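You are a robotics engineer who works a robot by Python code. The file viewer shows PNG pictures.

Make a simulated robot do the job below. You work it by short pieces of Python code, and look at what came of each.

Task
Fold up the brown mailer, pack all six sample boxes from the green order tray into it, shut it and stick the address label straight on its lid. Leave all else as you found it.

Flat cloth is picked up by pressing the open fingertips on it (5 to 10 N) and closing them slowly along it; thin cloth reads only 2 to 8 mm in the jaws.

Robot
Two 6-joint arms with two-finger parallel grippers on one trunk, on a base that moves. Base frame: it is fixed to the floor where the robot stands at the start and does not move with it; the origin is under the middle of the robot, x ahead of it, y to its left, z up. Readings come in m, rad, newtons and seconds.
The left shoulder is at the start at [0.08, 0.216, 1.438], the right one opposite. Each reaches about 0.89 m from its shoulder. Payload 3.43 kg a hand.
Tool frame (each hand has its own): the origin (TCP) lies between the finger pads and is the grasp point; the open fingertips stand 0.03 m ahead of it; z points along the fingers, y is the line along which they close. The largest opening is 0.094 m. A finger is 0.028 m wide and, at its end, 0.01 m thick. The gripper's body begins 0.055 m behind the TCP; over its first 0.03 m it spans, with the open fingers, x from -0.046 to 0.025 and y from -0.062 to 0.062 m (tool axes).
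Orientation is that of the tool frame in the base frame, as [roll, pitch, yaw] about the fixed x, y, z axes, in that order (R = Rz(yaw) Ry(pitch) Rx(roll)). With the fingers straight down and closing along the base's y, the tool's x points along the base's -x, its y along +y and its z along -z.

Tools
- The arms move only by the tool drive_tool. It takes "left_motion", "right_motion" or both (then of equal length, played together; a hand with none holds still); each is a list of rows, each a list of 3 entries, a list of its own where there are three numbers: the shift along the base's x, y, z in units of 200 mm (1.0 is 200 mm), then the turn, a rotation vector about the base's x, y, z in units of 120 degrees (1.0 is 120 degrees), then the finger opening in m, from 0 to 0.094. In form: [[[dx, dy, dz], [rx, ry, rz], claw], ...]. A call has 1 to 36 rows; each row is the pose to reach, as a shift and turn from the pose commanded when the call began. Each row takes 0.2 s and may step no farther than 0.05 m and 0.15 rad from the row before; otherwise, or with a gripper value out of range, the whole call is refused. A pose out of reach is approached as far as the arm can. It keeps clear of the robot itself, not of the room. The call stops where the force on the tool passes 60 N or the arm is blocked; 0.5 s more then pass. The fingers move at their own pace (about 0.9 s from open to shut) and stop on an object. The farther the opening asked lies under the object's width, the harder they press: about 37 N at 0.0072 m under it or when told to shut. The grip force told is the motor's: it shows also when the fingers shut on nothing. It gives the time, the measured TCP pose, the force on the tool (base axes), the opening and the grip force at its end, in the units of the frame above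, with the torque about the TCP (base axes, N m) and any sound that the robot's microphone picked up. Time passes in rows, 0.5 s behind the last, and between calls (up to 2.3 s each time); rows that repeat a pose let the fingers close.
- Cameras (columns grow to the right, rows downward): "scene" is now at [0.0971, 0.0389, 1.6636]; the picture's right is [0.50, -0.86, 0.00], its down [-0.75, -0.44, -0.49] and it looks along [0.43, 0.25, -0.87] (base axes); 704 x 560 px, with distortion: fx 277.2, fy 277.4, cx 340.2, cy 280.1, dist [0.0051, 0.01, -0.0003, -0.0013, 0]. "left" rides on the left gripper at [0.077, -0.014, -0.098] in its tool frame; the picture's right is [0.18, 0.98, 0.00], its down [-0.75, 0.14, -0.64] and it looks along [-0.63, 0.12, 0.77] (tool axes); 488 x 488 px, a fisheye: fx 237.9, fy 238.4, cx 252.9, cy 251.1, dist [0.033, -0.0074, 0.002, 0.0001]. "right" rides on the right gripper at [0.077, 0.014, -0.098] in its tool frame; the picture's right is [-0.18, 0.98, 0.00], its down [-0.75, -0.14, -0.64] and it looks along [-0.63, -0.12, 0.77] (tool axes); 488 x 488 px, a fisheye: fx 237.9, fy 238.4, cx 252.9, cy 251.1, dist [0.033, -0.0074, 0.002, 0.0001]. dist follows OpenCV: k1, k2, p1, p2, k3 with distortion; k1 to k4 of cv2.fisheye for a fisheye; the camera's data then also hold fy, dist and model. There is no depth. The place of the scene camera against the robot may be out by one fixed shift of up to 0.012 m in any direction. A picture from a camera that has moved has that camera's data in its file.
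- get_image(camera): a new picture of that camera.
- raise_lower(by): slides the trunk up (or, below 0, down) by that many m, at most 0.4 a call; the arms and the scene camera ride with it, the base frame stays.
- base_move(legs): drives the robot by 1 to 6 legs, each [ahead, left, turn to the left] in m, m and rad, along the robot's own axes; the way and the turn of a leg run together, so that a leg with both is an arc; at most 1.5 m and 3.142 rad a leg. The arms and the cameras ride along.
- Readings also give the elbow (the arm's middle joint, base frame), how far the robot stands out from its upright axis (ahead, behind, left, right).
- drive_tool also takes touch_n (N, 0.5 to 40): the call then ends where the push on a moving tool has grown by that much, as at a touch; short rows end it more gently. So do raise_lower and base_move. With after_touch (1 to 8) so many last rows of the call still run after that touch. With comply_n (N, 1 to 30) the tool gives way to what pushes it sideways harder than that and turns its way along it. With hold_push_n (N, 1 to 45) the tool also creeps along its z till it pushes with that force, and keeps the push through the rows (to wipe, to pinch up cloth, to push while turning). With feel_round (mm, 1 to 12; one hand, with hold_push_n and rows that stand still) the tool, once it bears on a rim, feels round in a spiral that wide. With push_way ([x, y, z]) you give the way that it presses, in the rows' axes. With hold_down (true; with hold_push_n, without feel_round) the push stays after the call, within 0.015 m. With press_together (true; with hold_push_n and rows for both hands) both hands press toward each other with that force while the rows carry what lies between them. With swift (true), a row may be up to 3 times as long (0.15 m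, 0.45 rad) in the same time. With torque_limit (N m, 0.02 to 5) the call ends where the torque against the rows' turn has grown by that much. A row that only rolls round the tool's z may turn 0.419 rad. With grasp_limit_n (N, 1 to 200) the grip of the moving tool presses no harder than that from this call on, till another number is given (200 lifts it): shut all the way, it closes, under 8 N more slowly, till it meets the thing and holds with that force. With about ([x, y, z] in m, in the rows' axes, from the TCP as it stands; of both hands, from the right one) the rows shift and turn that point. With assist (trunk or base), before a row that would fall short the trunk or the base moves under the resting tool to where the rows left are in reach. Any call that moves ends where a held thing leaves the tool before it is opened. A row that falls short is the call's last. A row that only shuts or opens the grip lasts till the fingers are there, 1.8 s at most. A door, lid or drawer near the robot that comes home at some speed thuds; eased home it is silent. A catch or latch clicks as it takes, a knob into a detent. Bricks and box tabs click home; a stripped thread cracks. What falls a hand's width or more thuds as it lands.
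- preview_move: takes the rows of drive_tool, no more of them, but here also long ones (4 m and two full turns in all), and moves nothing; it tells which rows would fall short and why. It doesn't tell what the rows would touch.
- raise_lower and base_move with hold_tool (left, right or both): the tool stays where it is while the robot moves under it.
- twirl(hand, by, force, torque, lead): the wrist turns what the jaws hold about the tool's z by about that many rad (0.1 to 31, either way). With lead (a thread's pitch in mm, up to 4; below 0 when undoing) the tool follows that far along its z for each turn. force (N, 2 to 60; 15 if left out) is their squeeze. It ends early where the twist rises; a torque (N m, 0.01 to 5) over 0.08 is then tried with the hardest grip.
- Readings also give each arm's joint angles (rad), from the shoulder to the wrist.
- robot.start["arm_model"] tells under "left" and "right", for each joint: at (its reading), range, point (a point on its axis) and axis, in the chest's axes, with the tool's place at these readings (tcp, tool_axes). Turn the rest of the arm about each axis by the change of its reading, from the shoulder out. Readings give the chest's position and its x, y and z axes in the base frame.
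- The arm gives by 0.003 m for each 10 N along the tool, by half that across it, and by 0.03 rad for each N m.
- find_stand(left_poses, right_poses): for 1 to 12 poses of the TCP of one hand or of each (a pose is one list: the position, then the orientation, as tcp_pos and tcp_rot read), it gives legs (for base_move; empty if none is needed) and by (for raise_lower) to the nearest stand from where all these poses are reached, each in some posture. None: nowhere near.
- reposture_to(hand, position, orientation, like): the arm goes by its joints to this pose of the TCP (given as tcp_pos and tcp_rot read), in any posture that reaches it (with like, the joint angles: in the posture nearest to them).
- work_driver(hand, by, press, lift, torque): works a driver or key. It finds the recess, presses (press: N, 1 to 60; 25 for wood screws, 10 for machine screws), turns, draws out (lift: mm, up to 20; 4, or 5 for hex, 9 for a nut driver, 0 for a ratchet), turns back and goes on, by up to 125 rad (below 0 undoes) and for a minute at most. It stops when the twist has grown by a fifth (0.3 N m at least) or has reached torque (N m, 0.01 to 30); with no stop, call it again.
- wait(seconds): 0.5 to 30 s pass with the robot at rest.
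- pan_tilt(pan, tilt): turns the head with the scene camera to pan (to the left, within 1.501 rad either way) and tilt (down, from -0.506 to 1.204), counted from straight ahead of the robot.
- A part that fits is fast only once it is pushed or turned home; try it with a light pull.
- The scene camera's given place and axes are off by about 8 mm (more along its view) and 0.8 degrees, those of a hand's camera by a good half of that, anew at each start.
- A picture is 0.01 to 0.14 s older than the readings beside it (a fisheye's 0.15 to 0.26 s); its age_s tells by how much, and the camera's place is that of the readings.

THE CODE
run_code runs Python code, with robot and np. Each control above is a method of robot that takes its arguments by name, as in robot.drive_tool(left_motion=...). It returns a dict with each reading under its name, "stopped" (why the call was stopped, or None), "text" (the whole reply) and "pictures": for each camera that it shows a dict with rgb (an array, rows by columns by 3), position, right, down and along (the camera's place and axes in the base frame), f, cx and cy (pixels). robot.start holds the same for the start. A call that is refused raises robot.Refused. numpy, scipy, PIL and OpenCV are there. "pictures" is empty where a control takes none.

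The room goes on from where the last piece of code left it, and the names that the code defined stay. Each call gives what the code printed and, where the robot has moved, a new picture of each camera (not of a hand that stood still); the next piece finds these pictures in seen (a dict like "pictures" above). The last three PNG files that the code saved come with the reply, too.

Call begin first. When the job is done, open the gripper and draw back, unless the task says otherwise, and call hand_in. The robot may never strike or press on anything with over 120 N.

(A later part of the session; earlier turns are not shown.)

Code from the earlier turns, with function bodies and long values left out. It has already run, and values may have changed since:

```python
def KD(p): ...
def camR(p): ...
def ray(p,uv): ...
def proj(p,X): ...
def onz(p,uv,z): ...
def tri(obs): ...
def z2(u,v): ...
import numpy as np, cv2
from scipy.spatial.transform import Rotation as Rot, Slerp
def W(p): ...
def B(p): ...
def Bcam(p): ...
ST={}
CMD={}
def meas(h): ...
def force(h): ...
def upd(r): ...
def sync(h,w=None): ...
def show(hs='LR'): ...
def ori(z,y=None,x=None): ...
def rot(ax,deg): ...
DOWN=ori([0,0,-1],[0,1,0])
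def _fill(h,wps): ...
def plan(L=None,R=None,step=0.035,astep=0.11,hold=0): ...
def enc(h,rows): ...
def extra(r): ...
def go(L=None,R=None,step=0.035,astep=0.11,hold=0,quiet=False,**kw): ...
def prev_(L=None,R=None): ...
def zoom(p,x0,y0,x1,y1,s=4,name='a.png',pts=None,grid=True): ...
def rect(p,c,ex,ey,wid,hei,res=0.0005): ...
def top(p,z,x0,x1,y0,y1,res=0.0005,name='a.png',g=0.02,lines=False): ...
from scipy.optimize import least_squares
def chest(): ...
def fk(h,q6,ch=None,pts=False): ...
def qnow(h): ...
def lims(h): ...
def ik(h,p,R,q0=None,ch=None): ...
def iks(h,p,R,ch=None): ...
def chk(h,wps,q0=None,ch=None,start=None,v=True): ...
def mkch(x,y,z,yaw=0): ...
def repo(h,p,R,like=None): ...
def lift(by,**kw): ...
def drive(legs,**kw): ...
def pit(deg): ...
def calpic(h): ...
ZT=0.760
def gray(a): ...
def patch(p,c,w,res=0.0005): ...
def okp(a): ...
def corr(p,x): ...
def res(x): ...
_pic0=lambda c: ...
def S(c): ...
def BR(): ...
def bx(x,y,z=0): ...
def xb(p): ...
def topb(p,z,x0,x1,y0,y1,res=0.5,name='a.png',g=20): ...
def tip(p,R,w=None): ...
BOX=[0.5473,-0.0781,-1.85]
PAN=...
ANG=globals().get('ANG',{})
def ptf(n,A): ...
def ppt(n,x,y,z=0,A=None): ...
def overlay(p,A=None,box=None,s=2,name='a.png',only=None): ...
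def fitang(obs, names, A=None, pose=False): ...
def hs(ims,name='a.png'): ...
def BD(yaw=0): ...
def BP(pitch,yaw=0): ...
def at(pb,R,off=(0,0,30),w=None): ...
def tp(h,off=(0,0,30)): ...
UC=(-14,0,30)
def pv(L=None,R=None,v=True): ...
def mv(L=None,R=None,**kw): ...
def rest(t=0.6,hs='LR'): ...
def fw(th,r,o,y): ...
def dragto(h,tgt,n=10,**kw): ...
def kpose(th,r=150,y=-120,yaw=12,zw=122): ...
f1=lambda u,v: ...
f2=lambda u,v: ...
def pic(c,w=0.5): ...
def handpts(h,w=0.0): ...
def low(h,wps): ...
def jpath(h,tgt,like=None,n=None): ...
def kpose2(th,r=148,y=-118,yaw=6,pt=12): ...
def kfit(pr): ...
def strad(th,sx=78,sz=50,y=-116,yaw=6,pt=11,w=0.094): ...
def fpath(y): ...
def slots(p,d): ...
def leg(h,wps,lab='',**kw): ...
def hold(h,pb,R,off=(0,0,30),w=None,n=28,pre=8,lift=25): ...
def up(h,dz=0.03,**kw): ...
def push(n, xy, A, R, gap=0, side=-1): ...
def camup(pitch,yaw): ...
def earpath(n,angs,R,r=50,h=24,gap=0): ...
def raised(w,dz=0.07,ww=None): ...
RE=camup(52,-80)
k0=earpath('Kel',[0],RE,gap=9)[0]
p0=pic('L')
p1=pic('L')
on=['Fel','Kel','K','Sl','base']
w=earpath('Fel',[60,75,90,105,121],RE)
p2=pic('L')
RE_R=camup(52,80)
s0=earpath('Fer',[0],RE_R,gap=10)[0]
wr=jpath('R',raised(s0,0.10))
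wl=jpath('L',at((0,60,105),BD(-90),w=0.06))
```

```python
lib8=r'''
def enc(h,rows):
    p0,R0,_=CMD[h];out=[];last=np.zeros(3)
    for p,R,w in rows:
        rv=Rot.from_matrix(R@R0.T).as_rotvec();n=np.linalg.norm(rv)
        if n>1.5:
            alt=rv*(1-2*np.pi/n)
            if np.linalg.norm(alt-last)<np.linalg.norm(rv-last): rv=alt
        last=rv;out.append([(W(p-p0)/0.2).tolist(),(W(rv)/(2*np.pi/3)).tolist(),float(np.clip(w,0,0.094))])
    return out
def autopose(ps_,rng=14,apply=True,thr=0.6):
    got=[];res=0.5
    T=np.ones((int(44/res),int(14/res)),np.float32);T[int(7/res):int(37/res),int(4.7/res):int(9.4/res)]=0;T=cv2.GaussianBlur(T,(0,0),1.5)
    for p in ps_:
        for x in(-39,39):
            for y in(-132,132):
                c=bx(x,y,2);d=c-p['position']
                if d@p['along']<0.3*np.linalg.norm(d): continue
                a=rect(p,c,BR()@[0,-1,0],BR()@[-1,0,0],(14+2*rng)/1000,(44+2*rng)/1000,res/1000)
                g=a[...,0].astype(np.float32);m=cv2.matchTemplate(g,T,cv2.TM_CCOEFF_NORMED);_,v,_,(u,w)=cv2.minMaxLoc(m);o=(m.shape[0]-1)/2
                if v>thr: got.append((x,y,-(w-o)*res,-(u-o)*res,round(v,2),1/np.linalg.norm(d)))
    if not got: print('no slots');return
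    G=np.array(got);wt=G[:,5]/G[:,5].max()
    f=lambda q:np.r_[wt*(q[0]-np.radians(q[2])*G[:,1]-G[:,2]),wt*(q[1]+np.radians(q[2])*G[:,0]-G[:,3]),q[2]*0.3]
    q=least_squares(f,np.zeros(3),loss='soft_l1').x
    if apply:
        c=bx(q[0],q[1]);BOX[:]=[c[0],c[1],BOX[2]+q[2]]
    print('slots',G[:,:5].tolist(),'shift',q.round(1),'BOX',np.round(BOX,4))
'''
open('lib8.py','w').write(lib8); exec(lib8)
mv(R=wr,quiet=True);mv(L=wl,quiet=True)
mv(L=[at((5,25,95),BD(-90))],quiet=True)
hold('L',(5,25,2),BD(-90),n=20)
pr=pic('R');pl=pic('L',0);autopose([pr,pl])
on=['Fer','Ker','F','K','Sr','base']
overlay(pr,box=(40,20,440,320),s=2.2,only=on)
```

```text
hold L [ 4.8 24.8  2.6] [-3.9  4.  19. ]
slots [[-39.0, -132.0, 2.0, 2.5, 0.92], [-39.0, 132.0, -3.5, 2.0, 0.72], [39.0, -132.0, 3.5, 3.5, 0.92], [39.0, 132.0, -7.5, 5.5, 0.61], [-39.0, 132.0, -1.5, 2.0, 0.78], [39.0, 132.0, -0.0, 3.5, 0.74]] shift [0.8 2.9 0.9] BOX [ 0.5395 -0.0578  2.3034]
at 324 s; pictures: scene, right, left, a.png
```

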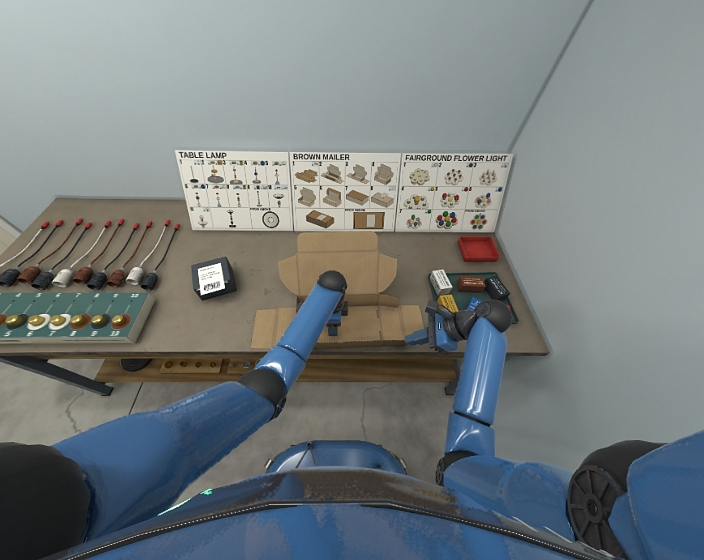

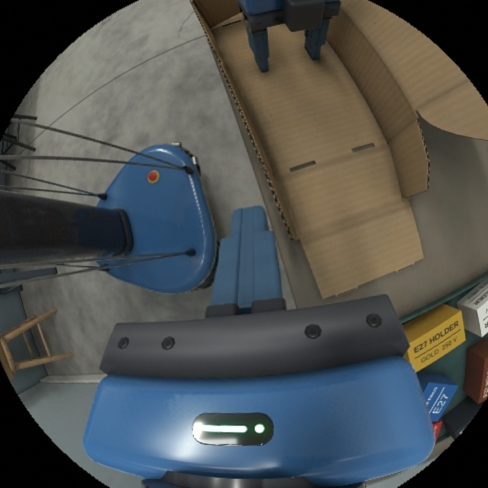

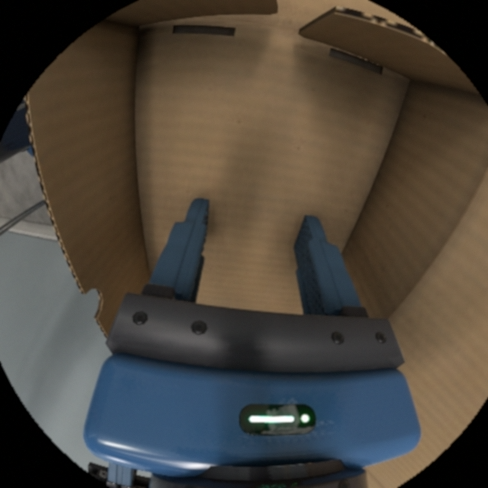

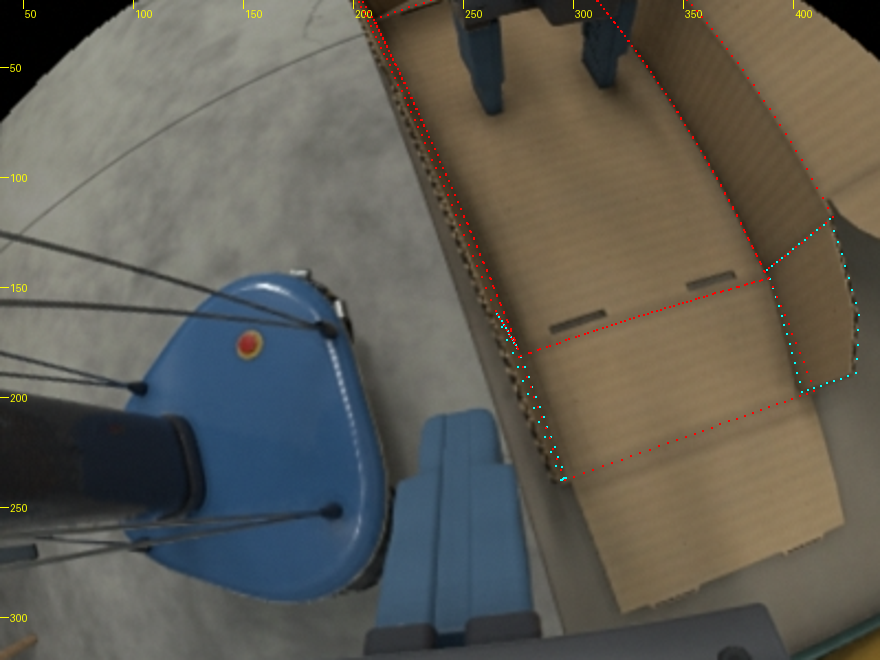

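```python
ANG.update(F=82)
s0=earpath('Fer',[0],RE_R,gap=10)[0];k0=earpath('Ker',[0],RE_R,gap=7)[0]
A1=earpath('Fer',[0,15,30,45,60,72,84,96,108,121],RE_R);A2=earpath('Ker',[0,15,30,45,60,72,84,96,108,120],RE_R)
assert pv(R=[s0]+A1+[raised(k0),k0]+A2,v=False)
X=low('R',[s0]+A1+[raised(k0),k0]+A2);print('lowest over tray',X[X[:,1]<-0.385][:,2].min())
go(R=[s0],quiet=True,step=0.02)
leg('R',A1,121,step=0.009);leg('R',earpath('Fer',[105,90,75,60],RE_R),60,step=0.012)
go(R=[raised(CMD['R'],0.07),at((60,-240,95),RE_R),at((106,-225,60),RE_R),k0],quiet=True,step=0.025)
leg('R',A2,120,step=0.009);leg('R',earpath('Ker',[105,90,75,60],RE_R)+[at((0,-190,45),RE_R)],60,step=0.012)
ANG.update(Fer=85,Ker=86)
pr=pic('R');overlay(pr,box=(80,20,440,300),s=2.4,only=on)
```

```text
lowest over tray 0.9113891063238015
121 F [ 0.2 -1.9  0.6] err [ -0.   -1.8 -10.9] other F [-3.6  4.1 17.9]
60 F [-1.2  0.1 -0.2] err [  0.3  -0.2 -11.1] other F [-3.9  3.6 17.7]
120 F [ 0.7 -0.9 -0.1] err [ 0.2 -1.7 -9.8] other F [-1.8  3.2 19.3]
60 F [0.9 0.4 0.1] err [ -1.8  -0.2 -11.4] other F [-1.9  3.8 19.9]
at 345 s; pictures: scene, right, a.png
```

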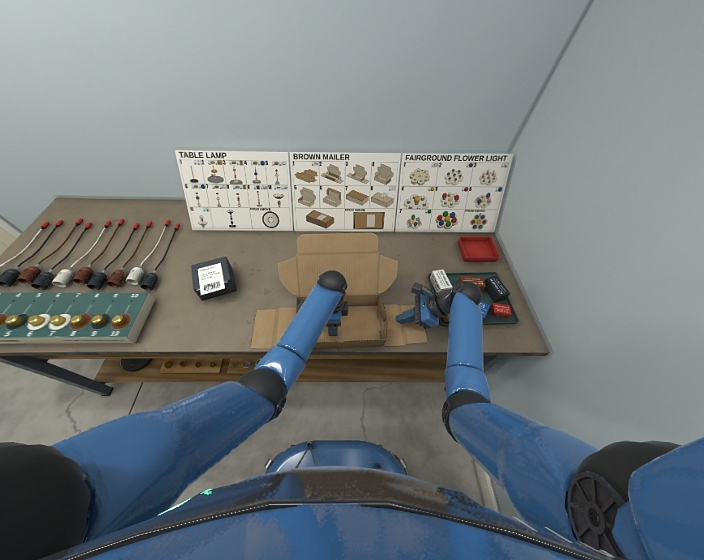

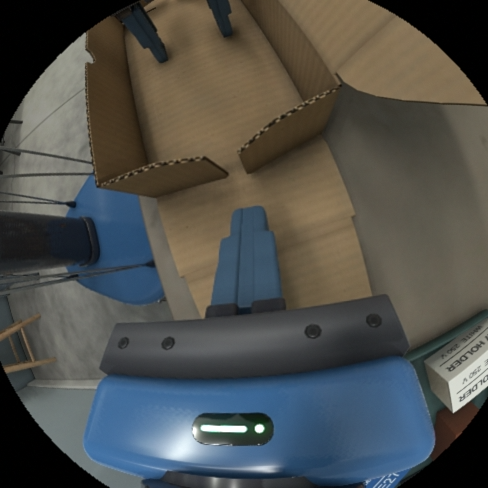

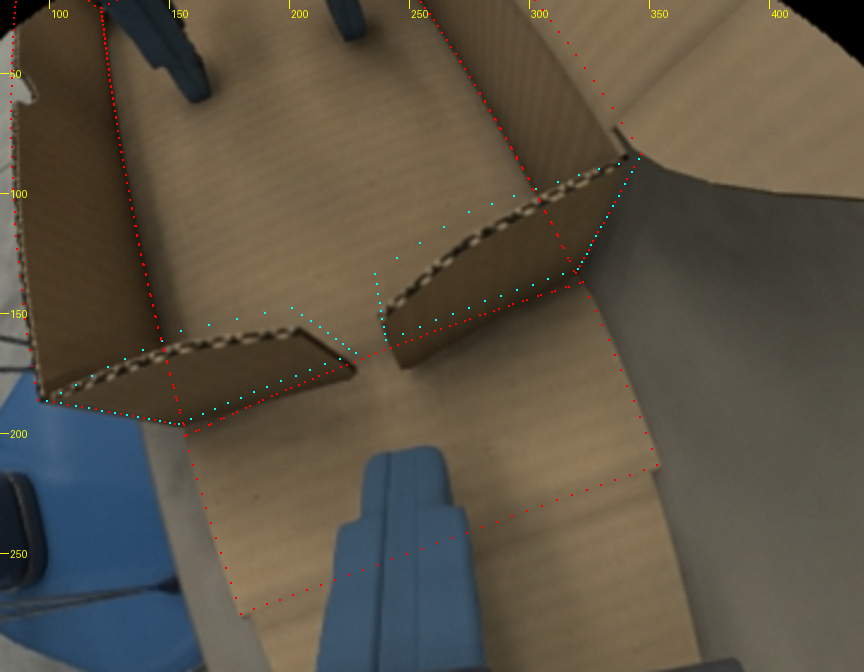

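```python
lib9=r'''
def up(h,dz=0.03,**kw):
    go(**{h:[(CMD[h][0]+[0,0,dz],)]},quiet=True,hold=1,**kw);sync(h)
_go0=go
def go(L=None,R=None,**kw):
    r=_go0(L,R,**kw)
    for h,w in(('L',L),('R',R)):
        if w is not None and np.linalg.norm(force(h))<2.5 and np.linalg.norm(meas(h)[0]-CMD[h][0])>0.004:
            print('  resync',h,((meas(h)[0]-CMD[h][0])*1000).round(1));sync(h)
    return r
'''
open('lib9.py','w').write(lib9); exec(lib9)
sync('R')
fitang([(pr,'Fer',(-77,-205),(228,174)),(pr,'Fer',(-123,-205),(204,156)),(pr,'F',(-142,-135),(96,186)),(pr,'K',(141,-135),(341,80)),(pr,'Ker',(77,-205),(247,173)),(pr,'Ker',(123,-205),(237,151))],['Fer','F','K','Ker'])
leg('R',earpath('Ker',[65,80,95,110,120,129],RE_R,h=20),129,step=0.009);leg('R',earpath('Ker',[110,90,70],RE_R,h=20)+[at((0,-180,25),RE_R)],60,step=0.012)
leg('R',earpath('Fer',[70,85,100,115,127],RE_R,h=20),127,step=0.009);leg('R',earpath('Fer',[110,90,70],RE_R,h=20)+[at((0,-190,40),RE_R)],60,step=0.012)
ANG.update(Fer=85,Ker=85)
pr=pic('R');overlay(pr,box=(80,20,440,300),s=2.4,only=on)
```

```text
{'Fer': np.float64(80.4), 'F': np.float64(82.3), 'K': np.float64(87.6), 'Ker': np.float64(78.5)} BOX [ 0.5395 -0.0578  2.3034] res [ 1.4 -0.4 -0.3  0.2 -0.2 -0.3 -0.4  4.7 -1.1  0.1  1.4 -0.5]
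129 F [ 1.  -0.5  0. ] err [ 1.9 -1.1  0.5] other F [-2.1  4.1 20.3]
60 F [-0.3 -0.3  0.2] err [0.9 1.4 1.4] other F [-0.6  2.7 19.8]
127 F [ 0.5 -1.7  0.3] err [ 0.7 -1.2  0.8] other F [-1.9  3.4 20.2]
60 F [ 0.  -0.1  0.7] err [ 2.2 -1.2  1.6] other F [-1.5  3.3 20. ]
at 357 s; pictures: scene, right, a.png
```

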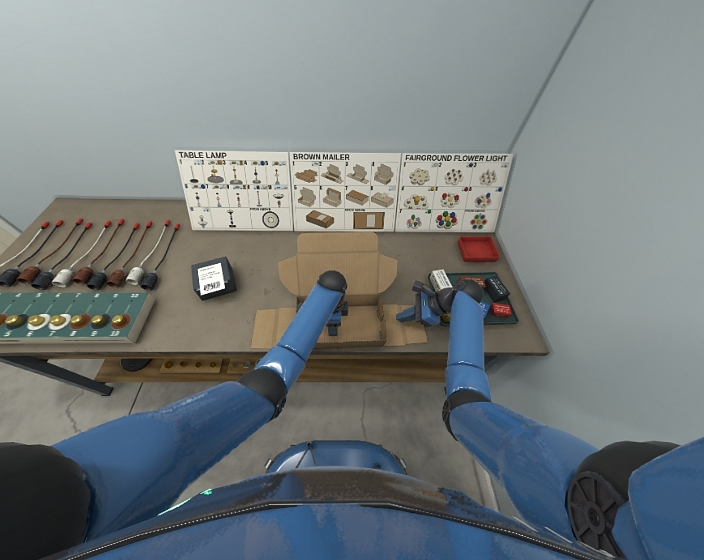

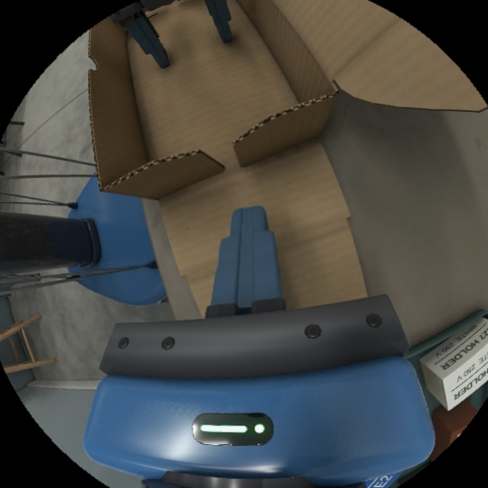

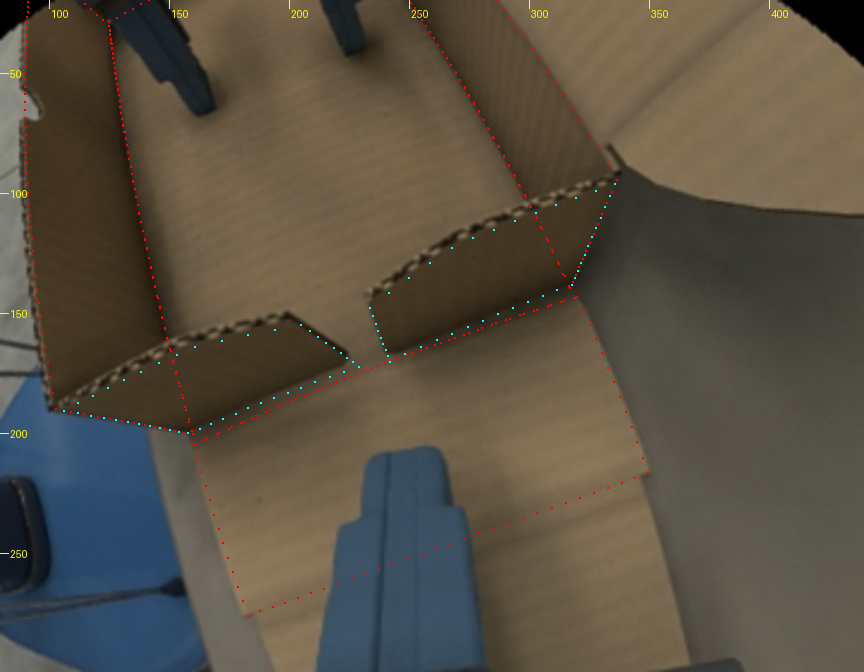

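```python
ANG.update(Fer=87,Ker=87,K=86,F=81)
mv(R=[at((-20,-215,110),RE_R)],quiet=True)
up('L',0.015,step=0.005)
RL0=rot('z',-90)@DOWN
mv(L=[at((-15,10,14),RL0)],quiet=True);go(L=[at((-25,10,8),RL0)],quiet=True,hold=2);print(tp('L'))
p=CMD['L'][0]
leg('L',[(p+[-0.053,0,0],)],'pull',step=0.005)
BOX[0]-=0.046
go(L=[(p+[-0.035,0,0],),(p+[-0.025,0.0,0.02],)],quiet=True)
pl=pic('L');pr=pic('R',0);ps=pic('S',0);autopose([pl,pr],rng=18)
overlay(ps,box=(220,200,460,390),s=4)
```

```text
resync L [ -0.8  -0.5 -10.5]
[-24.3  11.2   9.9]
pull F [ 0.4  0.  -1. ] err [0.4 1.  1.9] other F [-0.3  0.8  0.2]
slots [[39.0, 132.0, 2.0, -1.5, 0.81], [-39.0, -132.0, -12.0, -3.0, 0.73], [39.0, -132.0, 9.0, -5.0, 0.66]] shift [ 3.1 -2.5  0.5] BOX [ 0.4967 -0.0602  2.7786]
at 365 s; pictures: scene, right, left, a.png
```

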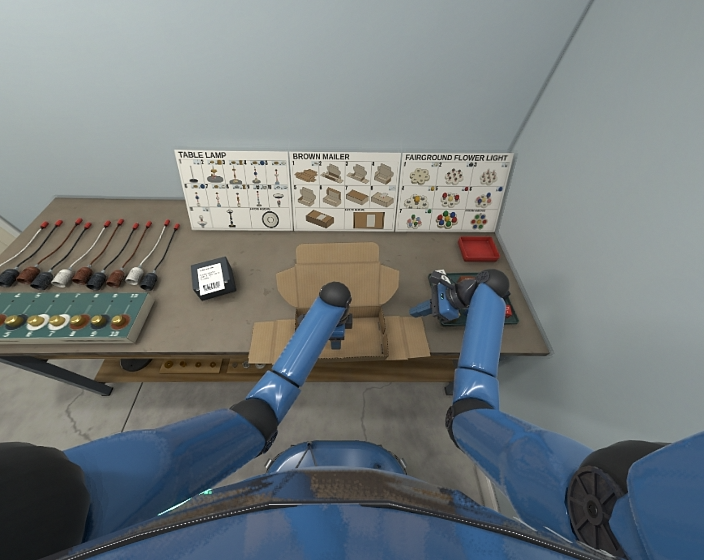

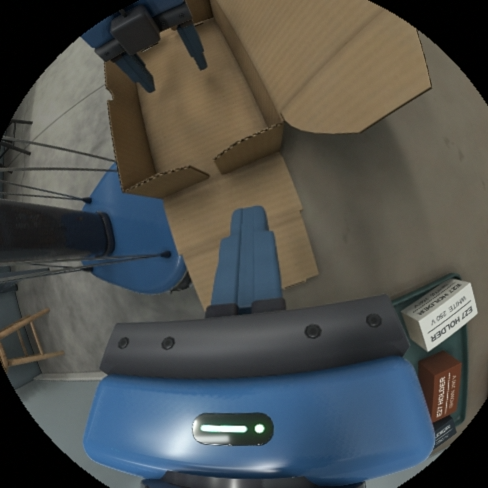

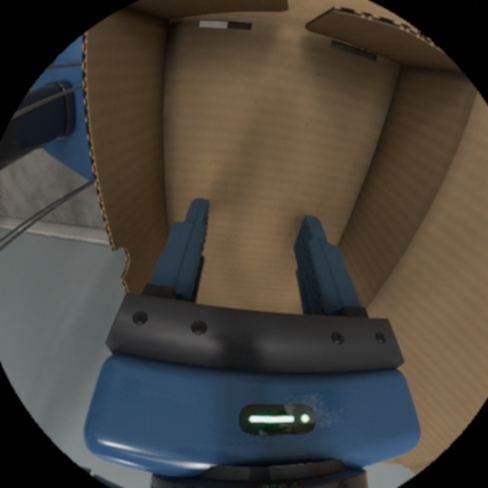

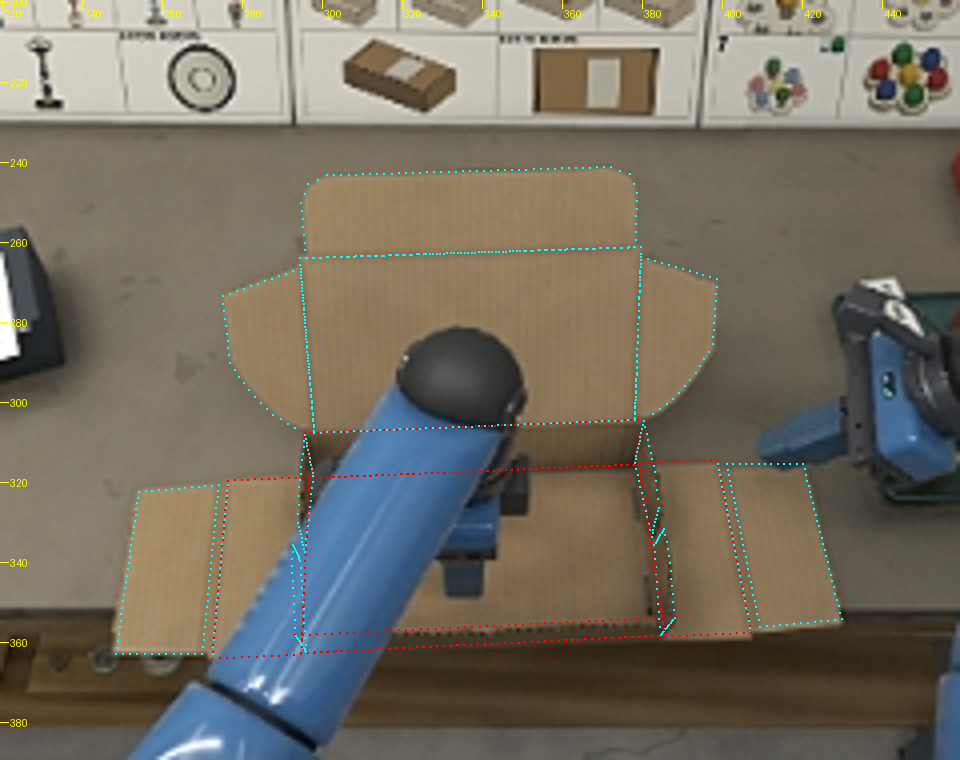

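```python
mv(L=[at((15,35,30),BD(-90))],quiet=True)
hold('L',(15,35,2),BD(-90),n=28,lift=20)
def sidepath(s,angs,R,d0=20,d1=32,r=50):
    out=[]
    for a in angs:
        d=d0+(d1-d0)*np.clip((a-15)/30,0,1);t=np.radians(a)
        out.append(at((-75,s*(139+r*np.cos(t)+1.5*np.sin(t)),1.5+r*np.sin(t)-1.5*np.cos(t)),R,(-14,-s*11,30-d)))
    return out
RS=BP(47)
s0=sidepath(-1,[0],RS)[0];s0=(s0[0]+[0,0,-0.008],RS);s1=(s0[0]+[-0.035,0,0],RS);s2=(s1[0]+[0,-0.02,0.13],RS,0.0)
wr=jpath('R',s2);pv(R=wr+[s1,s0]+sidepath(-1,range(0,91,15),RS))
pl=pic('L');autopose([pl])
```

```text
hold L [15.5 35.4  2.4] [-3.8  4.4 26.5]
  jpath R [ 0.35  0.23  1.56  0.68 -1.87  1.55] -> [ 0.18 -0.6   2.23  0.19 -0.91 -0.28] hand box [ 0.183 -0.466  0.803] [ 0.577 -0.204  1.105]
  preview: every row is in reach
slots [[39.0, 132.0, 1.0, 0.5, 0.77]] shift [1.  0.5 0. ] BOX [ 0.4977 -0.0596  2.7786]
at 371 s; pictures: scene, left
```

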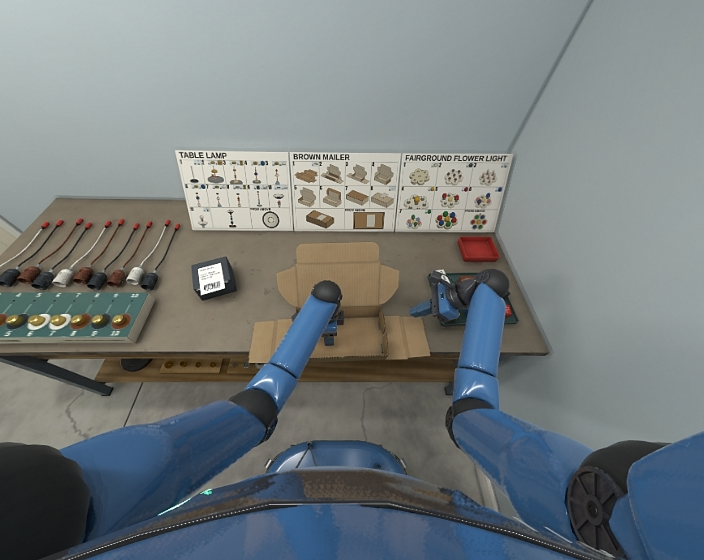

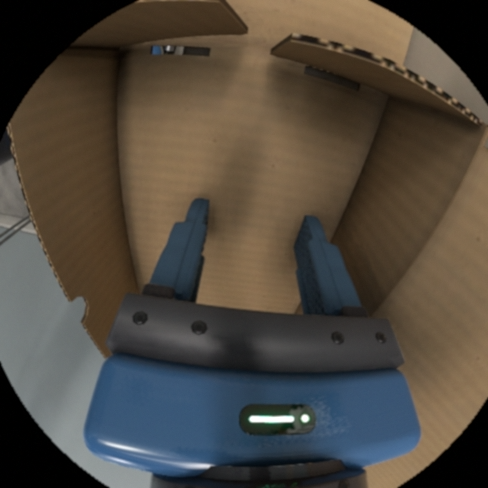

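```python
lib10=r'''
from scipy.spatial import cKDTree
def boxcloud(A=None,only=None):
    A=ANG if A is None else dict(ANG,**A);X=[];N=[]
    for n in (only or PAN):
        P=np.array(PAN[n][3],np.float32);pts=[]
        for a,b in zip(P,np.roll(P,-1,0)): pts+=list(a+(b-a)*np.linspace(0,1,int(np.linalg.norm(b-a)/3)+2)[:,None])
        for x in np.arange(P[:,0].min(),P[:,0].max(),6):
            for y in np.arange(P[:,1].min(),P[:,1].max(),6):
                if cv2.pointPolygonTest(P,(float(x),float(y)),False)>0: pts.append((x,y))
        R,t=ptf(n,A);Q=np.c_[np.array(pts),np.zeros(len(pts))]@R.T+t;X.append(bx(0,0,0)+Q@BR().T/1000);N+=[n]*len(Q)
    return np.concatenate(X),np.array(N)
def handboxes(h,w):
    s=1 if h=='R' else -1;a=w*500
    return {'tip+':((-14,a,5),(14,a+10,30)),'tip-':((-14,-a-10,5),(14,-a,30)),'f+':((-14,a,-45),(14,a+14,5)),'f-':((-14,-a-14,-45),(14,-a,5)),'r+':((-16,a,-55),(16,a+18,-42)),'r-':((-16,-a-18,-55),(16,-a,-42)),
      'body':((-26,-62,-115),(26,62,-55)),'block':((-46,-22,-112),(-20,22,-60)),'cam':((62,14*s-20,-125),(104,14*s+20,-88)),'wrist':((-42,-42,-245),(42,42,-115))}
def handdist(h,pose,X,skip=()):
    p,R,w=pose;Q=(X-p)@R*1000;best=(1e9,None,None)
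    for k,(lo,hi) in handboxes(h,w).items():
        if k in skip: continue
        lo=np.array(lo);hi=np.array(hi);D=np.maximum(lo-Q,Q-hi);d=np.linalg.norm(np.maximum(D,0),axis=1)+np.minimum(D.max(1),0);i=d.argmin()
        if d[i]<best[0]: best=(d[i],k,i)
    return best
def clr(h,wps,A=None,only=None,skip=(),lab=''):
    X,N=boxcloud(A,only);rows=plan(**{h:wps},step=0.01,astep=0.06)[h];r=[handdist(h,q,X,skip) for q in rows];j=int(np.argmin([a[0] for a in r]))
    Y=np.concatenate([p+handpts(h,w)@R.T for p,R,w in rows]);ob=Y[Y[:,0]>0.45]
    print('  clr',lab,h,'%.1f'%r[j][0],r[j][1],N[r[j][2]],'row',j,'/',len(rows),'| over bench minz %.0f'%((ob[:,2].min()-ZT)*1000 if len(ob) else 999));return r[j][0]
def hh(pl,pr):
    def cloud(h,pose):
        p,R,w=pose;P=[]
        for lo,hi in handboxes(h,w).values():
            g=np.stack(np.meshgrid(*[np.linspace(a,b,int((b-a)/8)+2) for a,b in zip(lo,hi)]),-1).reshape(-1,3);P.append(g)
        return p+np.concatenate(P)@R.T/1000
    d=handdist('L',pl,cloud('R',pr));return round(float(d[0]),1),d[1]
'''
open('lib10.py','w').write(lib10); exec(lib10)
s2=(s1[0]+[0,-0.04,0.16],RS,0.0)
wr=jpath('R',s2);clr('R',wr+[s1]);clr('R',wr+[s1,s0])
mv(R=wr+[s1],quiet=True);go(R=[s0],step=0.01,hold=1);print(tp('R',UC),meas('R')[0]+meas('R')[1]@np.array(UC)/1000)
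leg('R',sidepath(-1,[0,8,16,24,32],RS),32,step=0.006)
```

```text
jpath R [ 0.35  0.23  1.56  0.68 -1.87  1.55] -> [ 0.31 -0.58  2.32  0.28 -1.04 -0.41] hand box [ 0.183 -0.468  0.822] [ 0.577 -0.222  1.116]
  clr  R 23.1 tip+ Sr row 54 / 57 | over bench minz 62
  clr  R 6.9 f- Sr row 60 / 61 | over bench minz 62
  preview: right hand would fall short: row 8 (row 8: the arm would meet the robot's body; short by 0.021 m and 0.209 rad; another posture of the arm reaches the last pose; with assist the robot looks for a place from which the rows are in reach)
Traceback (most recent call last):
  File "code62", line 40, in <module>
    mv(R=wr+[s1],quiet=True);go(R=[s0],step=0.01,hold=1);print(tp('R',UC),meas('R')[0]+meas('R')[1]@np.array(UC)/1000)
    ~~^^^^^^^^^^^^^^^^^^^^^^
RuntimeError: preview fails
at 371 s; pictures: scene
```

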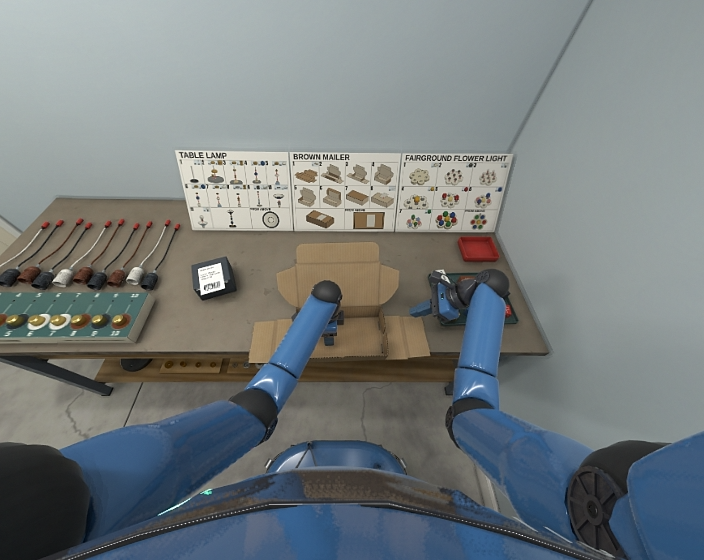

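```python
s2=(s1[0]+[0.06,-0.02,0.16],RS,0.0)
wr=jpath('R',s2)+[(s1[0]+[0,0,0.07],RS)];clr('R',wr+[s1])
mv(R=wr+[s1],quiet=True);go(R=[s0],step=0.01,hold=1);print(tp('R',UC),meas('R')[0]+meas('R')[1]@np.array(UC)/1000)
leg('R',sidepath(-1,[0,8,16,24,32],RS),32,step=0.006)
```

```text
jpath R [ 0.35  0.23  1.56  0.68 -1.87  1.55] -> [ 0.13 -0.41  2.22  0.13 -1.07 -0.19] hand box [ 0.243 -0.465  0.827] [ 0.579 -0.206  1.116]
  clr  R 22.6 tip- Sr row 55 / 58 | over bench minz 67
t 377.8 stopped: None 
  R p [ 0.4153 -0.2642  0.7505] z [ 0.68  0.03 -0.73] y [-0.05  1.   -0.  ] F [ 0.4 -0.1 -0.1] T [-0.   -0.01 -0.04] w 0.0002 g 28.3 err [0.8 0.2 0.7] q [ 0.03 -0.43  1.72  0.1  -0.55 -0.14]
[ -61.5 -200.4  -21.8] [ 0.446  -0.2628  0.7382]
32 F [-5.8 -5.8 -0.5] err [-2.7 -1.4  1.5] other F [-1.7  4.9 28.6]
at 380 s; pictures: scene, right
```

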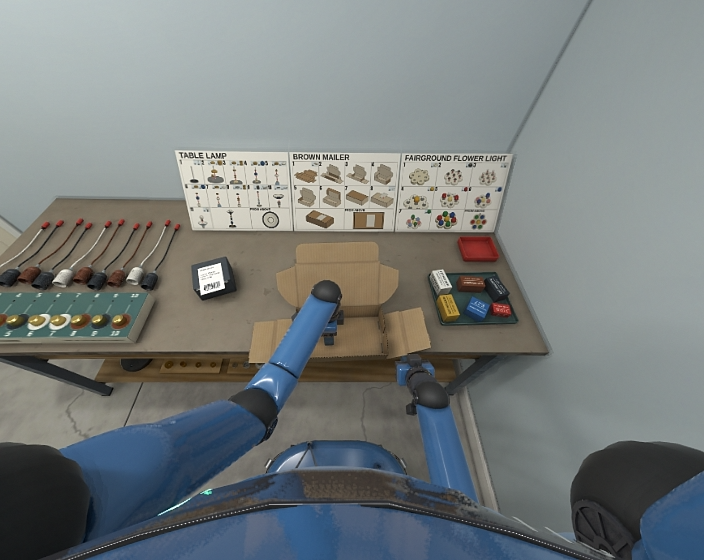

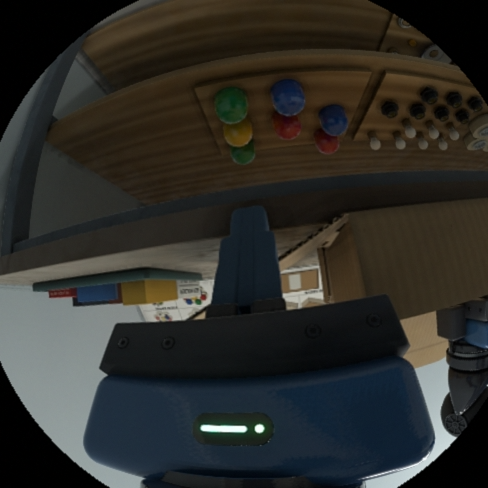

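```python
leg('R',sidepath(-1,[40,48],RS,d1=28),48,step=0.006)
leg('R',sidepath(-1,[58,68],RS,d1=30),68,step=0.006)
leg('R',sidepath(-1,[78,86],RS,d1=32),86,step=0.006)
ANG['Sr']=85
pr=pic('R');ps=pic('S',0)
hs([overlay(ps,box=(300,240,460,390),s=4,name=None),overlay(pr,box=(130,130,430,370),s=2.5,name=None,only=['Sr','Ir','F'])])
```

```text
48 F [-5.1 -4.6  1.8] err [-3.1 -2.   1.3] other F [-1.1  4.7 26.7]
68 F [-5.7 -4.8  1.9] err [-1.8 -1.   2.4] other F [-0.3  4.9 27.1]
86 F [-7.7 -3.2  3.9] err [-3.7 -0.7  3.2] other F [ 0.1  4.  27.1]
at 385 s; pictures: scene, right, a.png
```

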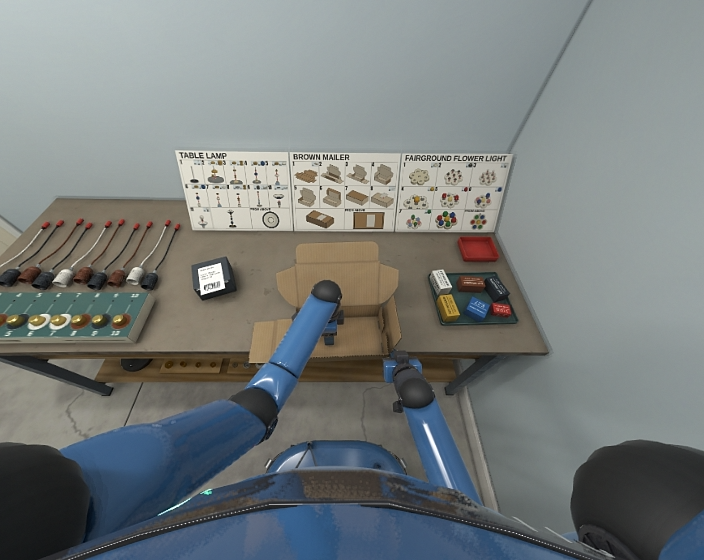

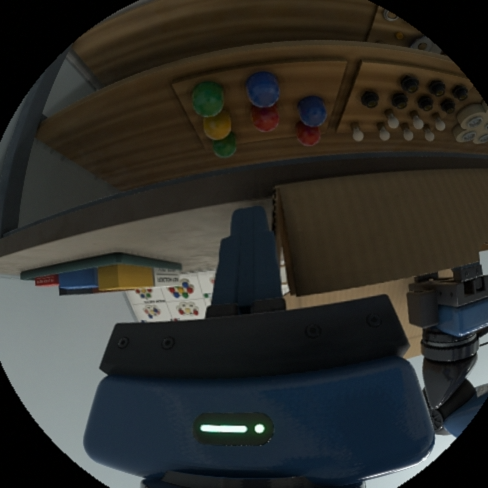

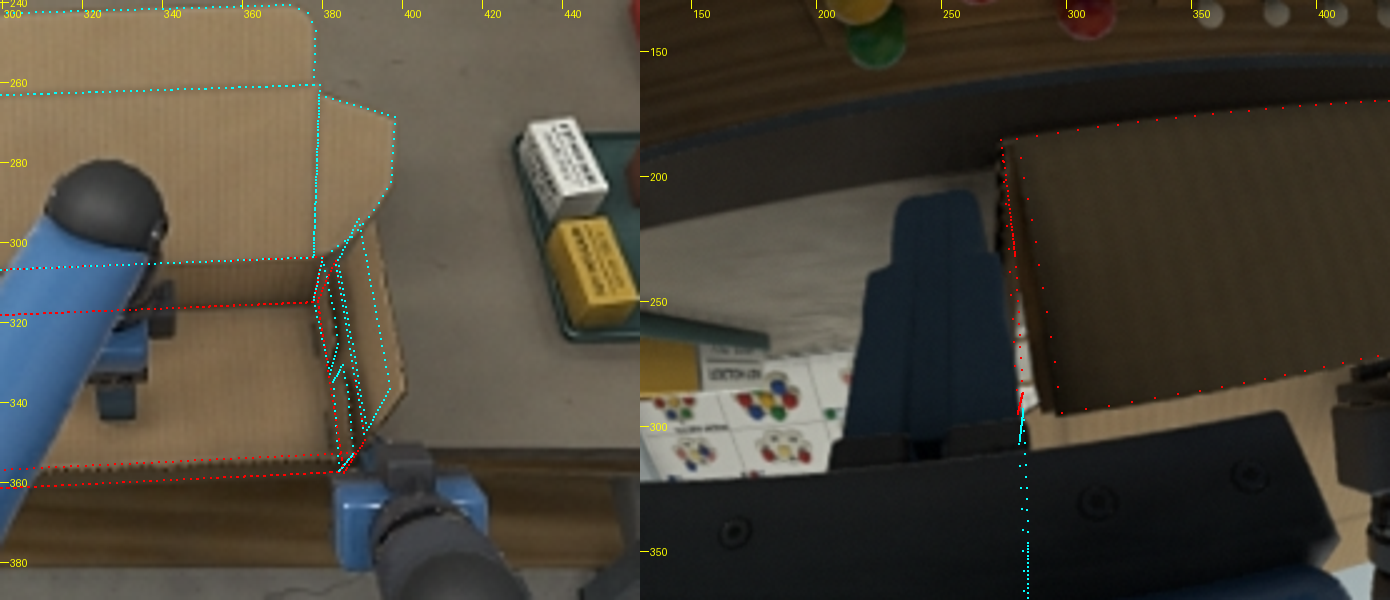

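```python
leg('R',sidepath(-1,[75,62,50,40,30],RS,d0=20,d1=26),30,step=0.01)
p=CMD['R'][0]
mv(R=[(p+[-0.03,-0.005,0.005],),(p+[-0.035,-0.02,0.10],)],quiet=True)
ps=pic('S');ANG['Sr']=50
overlay(ps,box=(300,240,460,390),s=5)
```

```text
30 F [ 0.3 -0.5 -0.2] err [ 0.4  0.  -0.6] other F [-1.3  3.9 28. ]
at 390 s; pictures: scene, right, a.png
```

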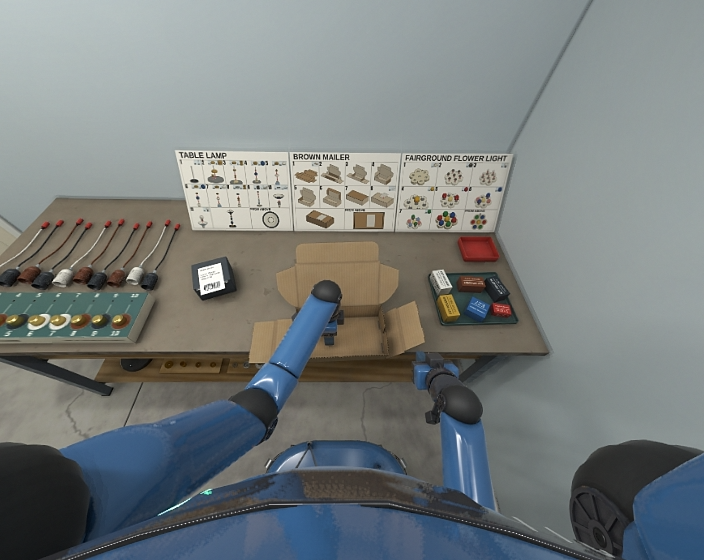

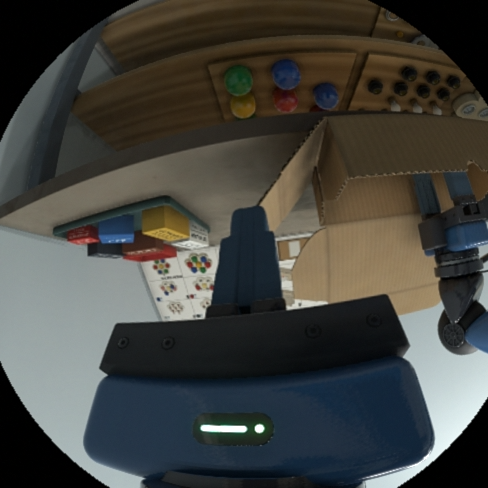

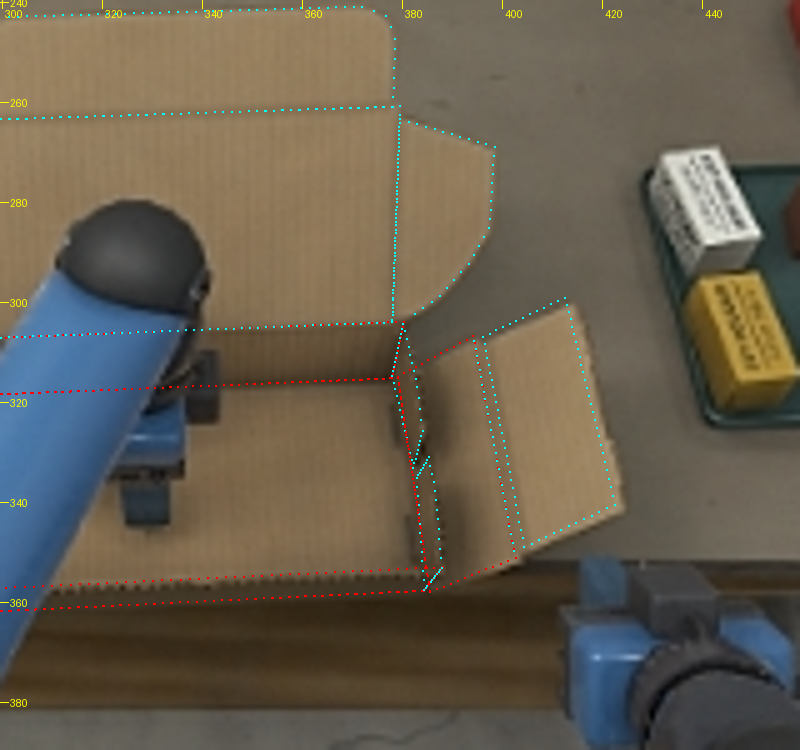

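```python
ANG['Sr']=48
RV=BP(81)
def rollA(s,angs,R=None):
    R=RV if R is None else R;out=[]
    for a,d in angs:
        t=np.radians(a);out.append(at((0,s*(139+141*np.cos(t)+1.5),1.5+141*np.sin(t)),R,(0,-s*(61 if d>25 else 57),30-d),0.094))
    return out
def rollB(s,phis,r=46,S=91,R=None,split=0.5,gap=0):
    R=RV if R is None else R;k='l' if s>0 else 'r';out=[]
    C=np.array([(x,y,0) for x in(-14,14) for y in(-5,4)],float)*[1,-s,1]
    for f in phis:
        b=min(90,f*split);A=dict(ANG);A.update({'S'+k:S,'B'+k:b,'I'+k:f-b})
        Rp,t=ptf('I'+k,A);nn=-Rp[:,2];P=Rp@np.array([0,s*(213.5+r),-1.5])+t
        h=((C@(BR().T@R).T)@(-nn)).max();out.append(at(P+nn*(h+gap),R,(0,-s*52,30),0.094))
    return out
a0=rollA(-1,[(48,38)])[0];a0=(a0[0]+BR()@[0,-0.012,0],RV,0.094)
ap=[(a0[0]+[-0.10,-0.01,0.03],BP(65),0.094),a0]
clr('R',ap)
print([hh(CMD['L'],w) for w in rollB(-1,[60,90,120])])
assert pv(R=ap+rollA(-1,[(60,38),(82,36)])+rollB(-1,[0,30,60,90,120,150,175]))
go(R=ap,quiet=True,step=0.025)
leg('R',rollA(-1,[(48,38),(58,38),(70,38),(82,36),(86,28)]),'up',step=0.01)
leg('R',rollB(-1,[0,12,24,36,48]),48,step=0.007)
pr=pic('R');ANG.update(Sr=91,Br=24,Ir=24)
overlay(pr,box=(150,40,488,330),s=2.6,only=['Sr','Br','Ir','F','Fer'])
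```

```text
clr  R 11.2 tip+ Ir row 8 / 22 | over bench minz 67
[(76.4, 'block'), (62.6, 'block'), (64.8, 'block')]
  preview: every row is in reach
up F [ 0.3 -1.3 -0.9] err [ 1.6 -0.5  1.1] other F [-1.3  3.9 28.4]
48 F [-0.1 -3.2 -0.8] err [ 1.2 -0.1 -0.4] other F [-1.4  4.9 28. ]
at 399 s; pictures: scene, right, a.png
```

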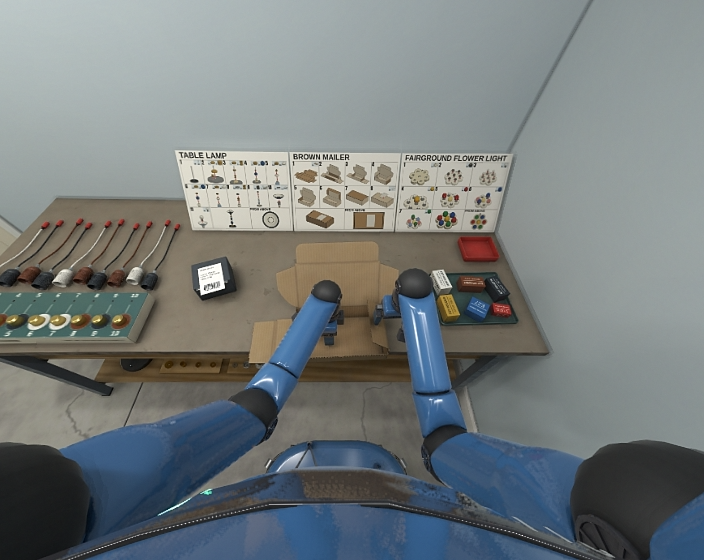

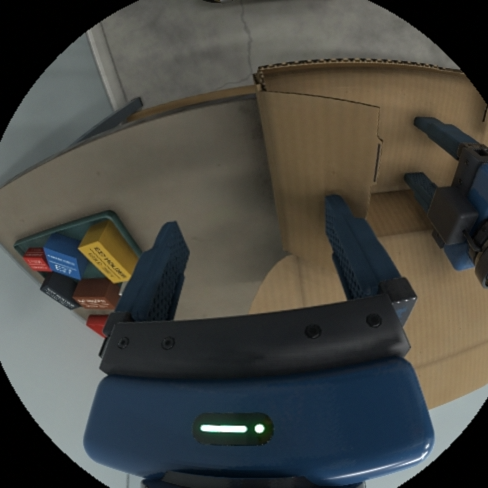

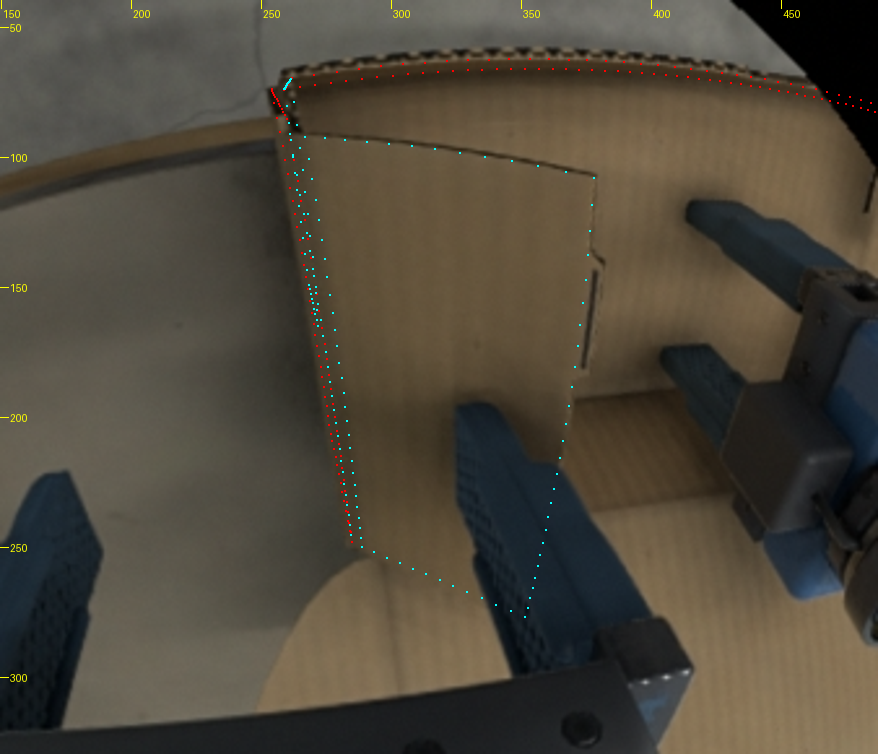

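```python
leg('R',rollB(-1,[60,72,84,96]),96,step=0.007)
leg('R',rollB(-1,[106,116]),116,step=0.007)
leg('R',rollB(-1,[128,140]),140,step=0.007)
pr=pic('R');ANG.update(Sr=91,Br=70,Ir=70)
overlay(pr,box=(150,40,488,330),s=2.6,only=['Sr','Br','Ir','F','Fer'])
```

```text
96 F [ 0.1 -0.4  3.5] err [ 0.8 -1.   1.3] other F [-1.8  3.5 27.7]
116 F [-0.4 -0.4  2.6] err [1.4 0.7 1.9] other F [-1.6  3.5 27. ]
140 F [0.1 2.9 2.1] err [0.7 0.3 0.9] other F [-1.4  3.4 27.4]
at 405 s; pictures: scene, right, a.png
```

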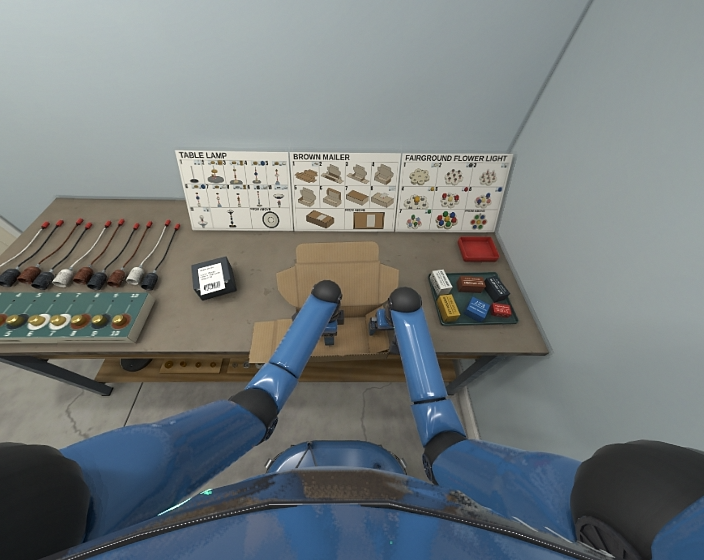

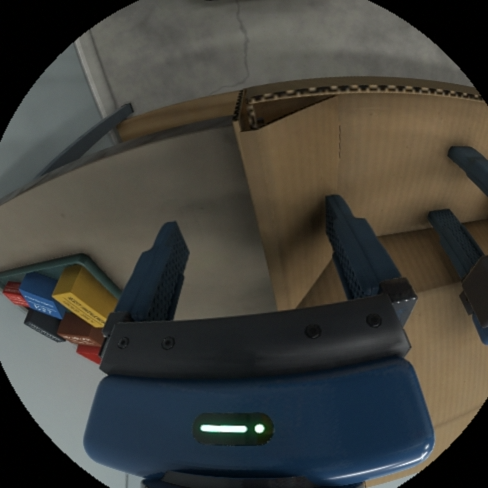

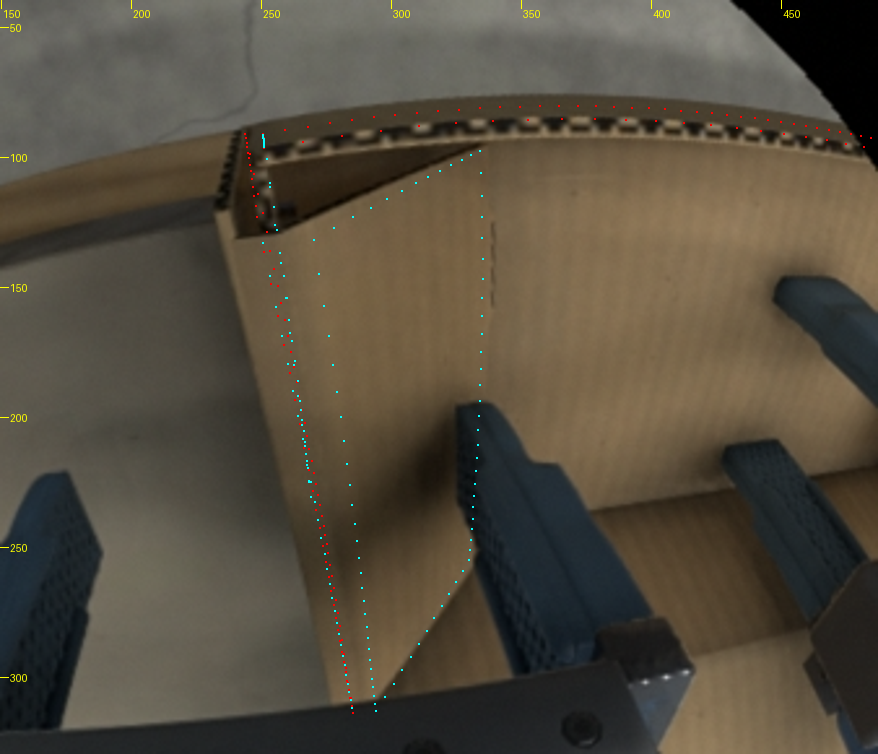

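```python
t=tp('R',(0,47,30));print(t)
def pinchpose(s,yin,yout,z,R=None,x=0):
    R=RV if R is None else R
    return at((x,s*(yin+yout)/2,z),R,w=(yout-yin)/1000)
yin=-t[1]
w=[pinchpose(-1,yin,yo,t[2]) for yo in np.arange(yin+88,145,-6)]
leg('R',w+[pinchpose(-1,yin,142.5,t[2])],'backed',step=0.01,grasp_limit_n=25);show('R')
for yi,z in ((107,29),(114,25),(121,22)):
    leg('R',[pinchpose(-1,yi,142,z)],yi,step=0.003);print('   w',ST['r']['right_gripper_width'],ST['r']['right_grasp_force'])
pr=pic('R');zoom(pr,150,40,488,330,2.6)
```

```text
[   0.8 -101.2   40. ]
backed F [-0.4 -0.2  0.4] err [ 1.6 -0.5  0.8] other F [-2.   2.9 28.6]
t 407.3 stopped: None 
  R p [ 0.5005 -0.1821  0.8304] z [ 0.16  0.01 -0.99] y [-0.05  1.    0.  ] F [-0.4 -0.2  0.4] T [0.06 0.03 0.02] w 0.0391 g 1.2 err [ 1.6 -0.5  0.8] q [-0.22  0.07  1.7  -0.02 -1.61  0.17]
107 F [-1.4 -7.2  0.5] err [-0.6 -3.1  0.3] other F [-1.9  5.1 28.8]
   w 0.0266 4.4
114 F [-1.1  1.9  1. ] err [0.2 0.1 0.2] other F [-1.1  2.5 28.2]
   w 0.0311 0.9
121 F [-1.5  4.3  7.2] err [0.3 1.4 5.1] other F [ 0.7  1.6 27.2]
   w 0.0231 12.2
at 413 s; pictures: scene, right, a.png
```

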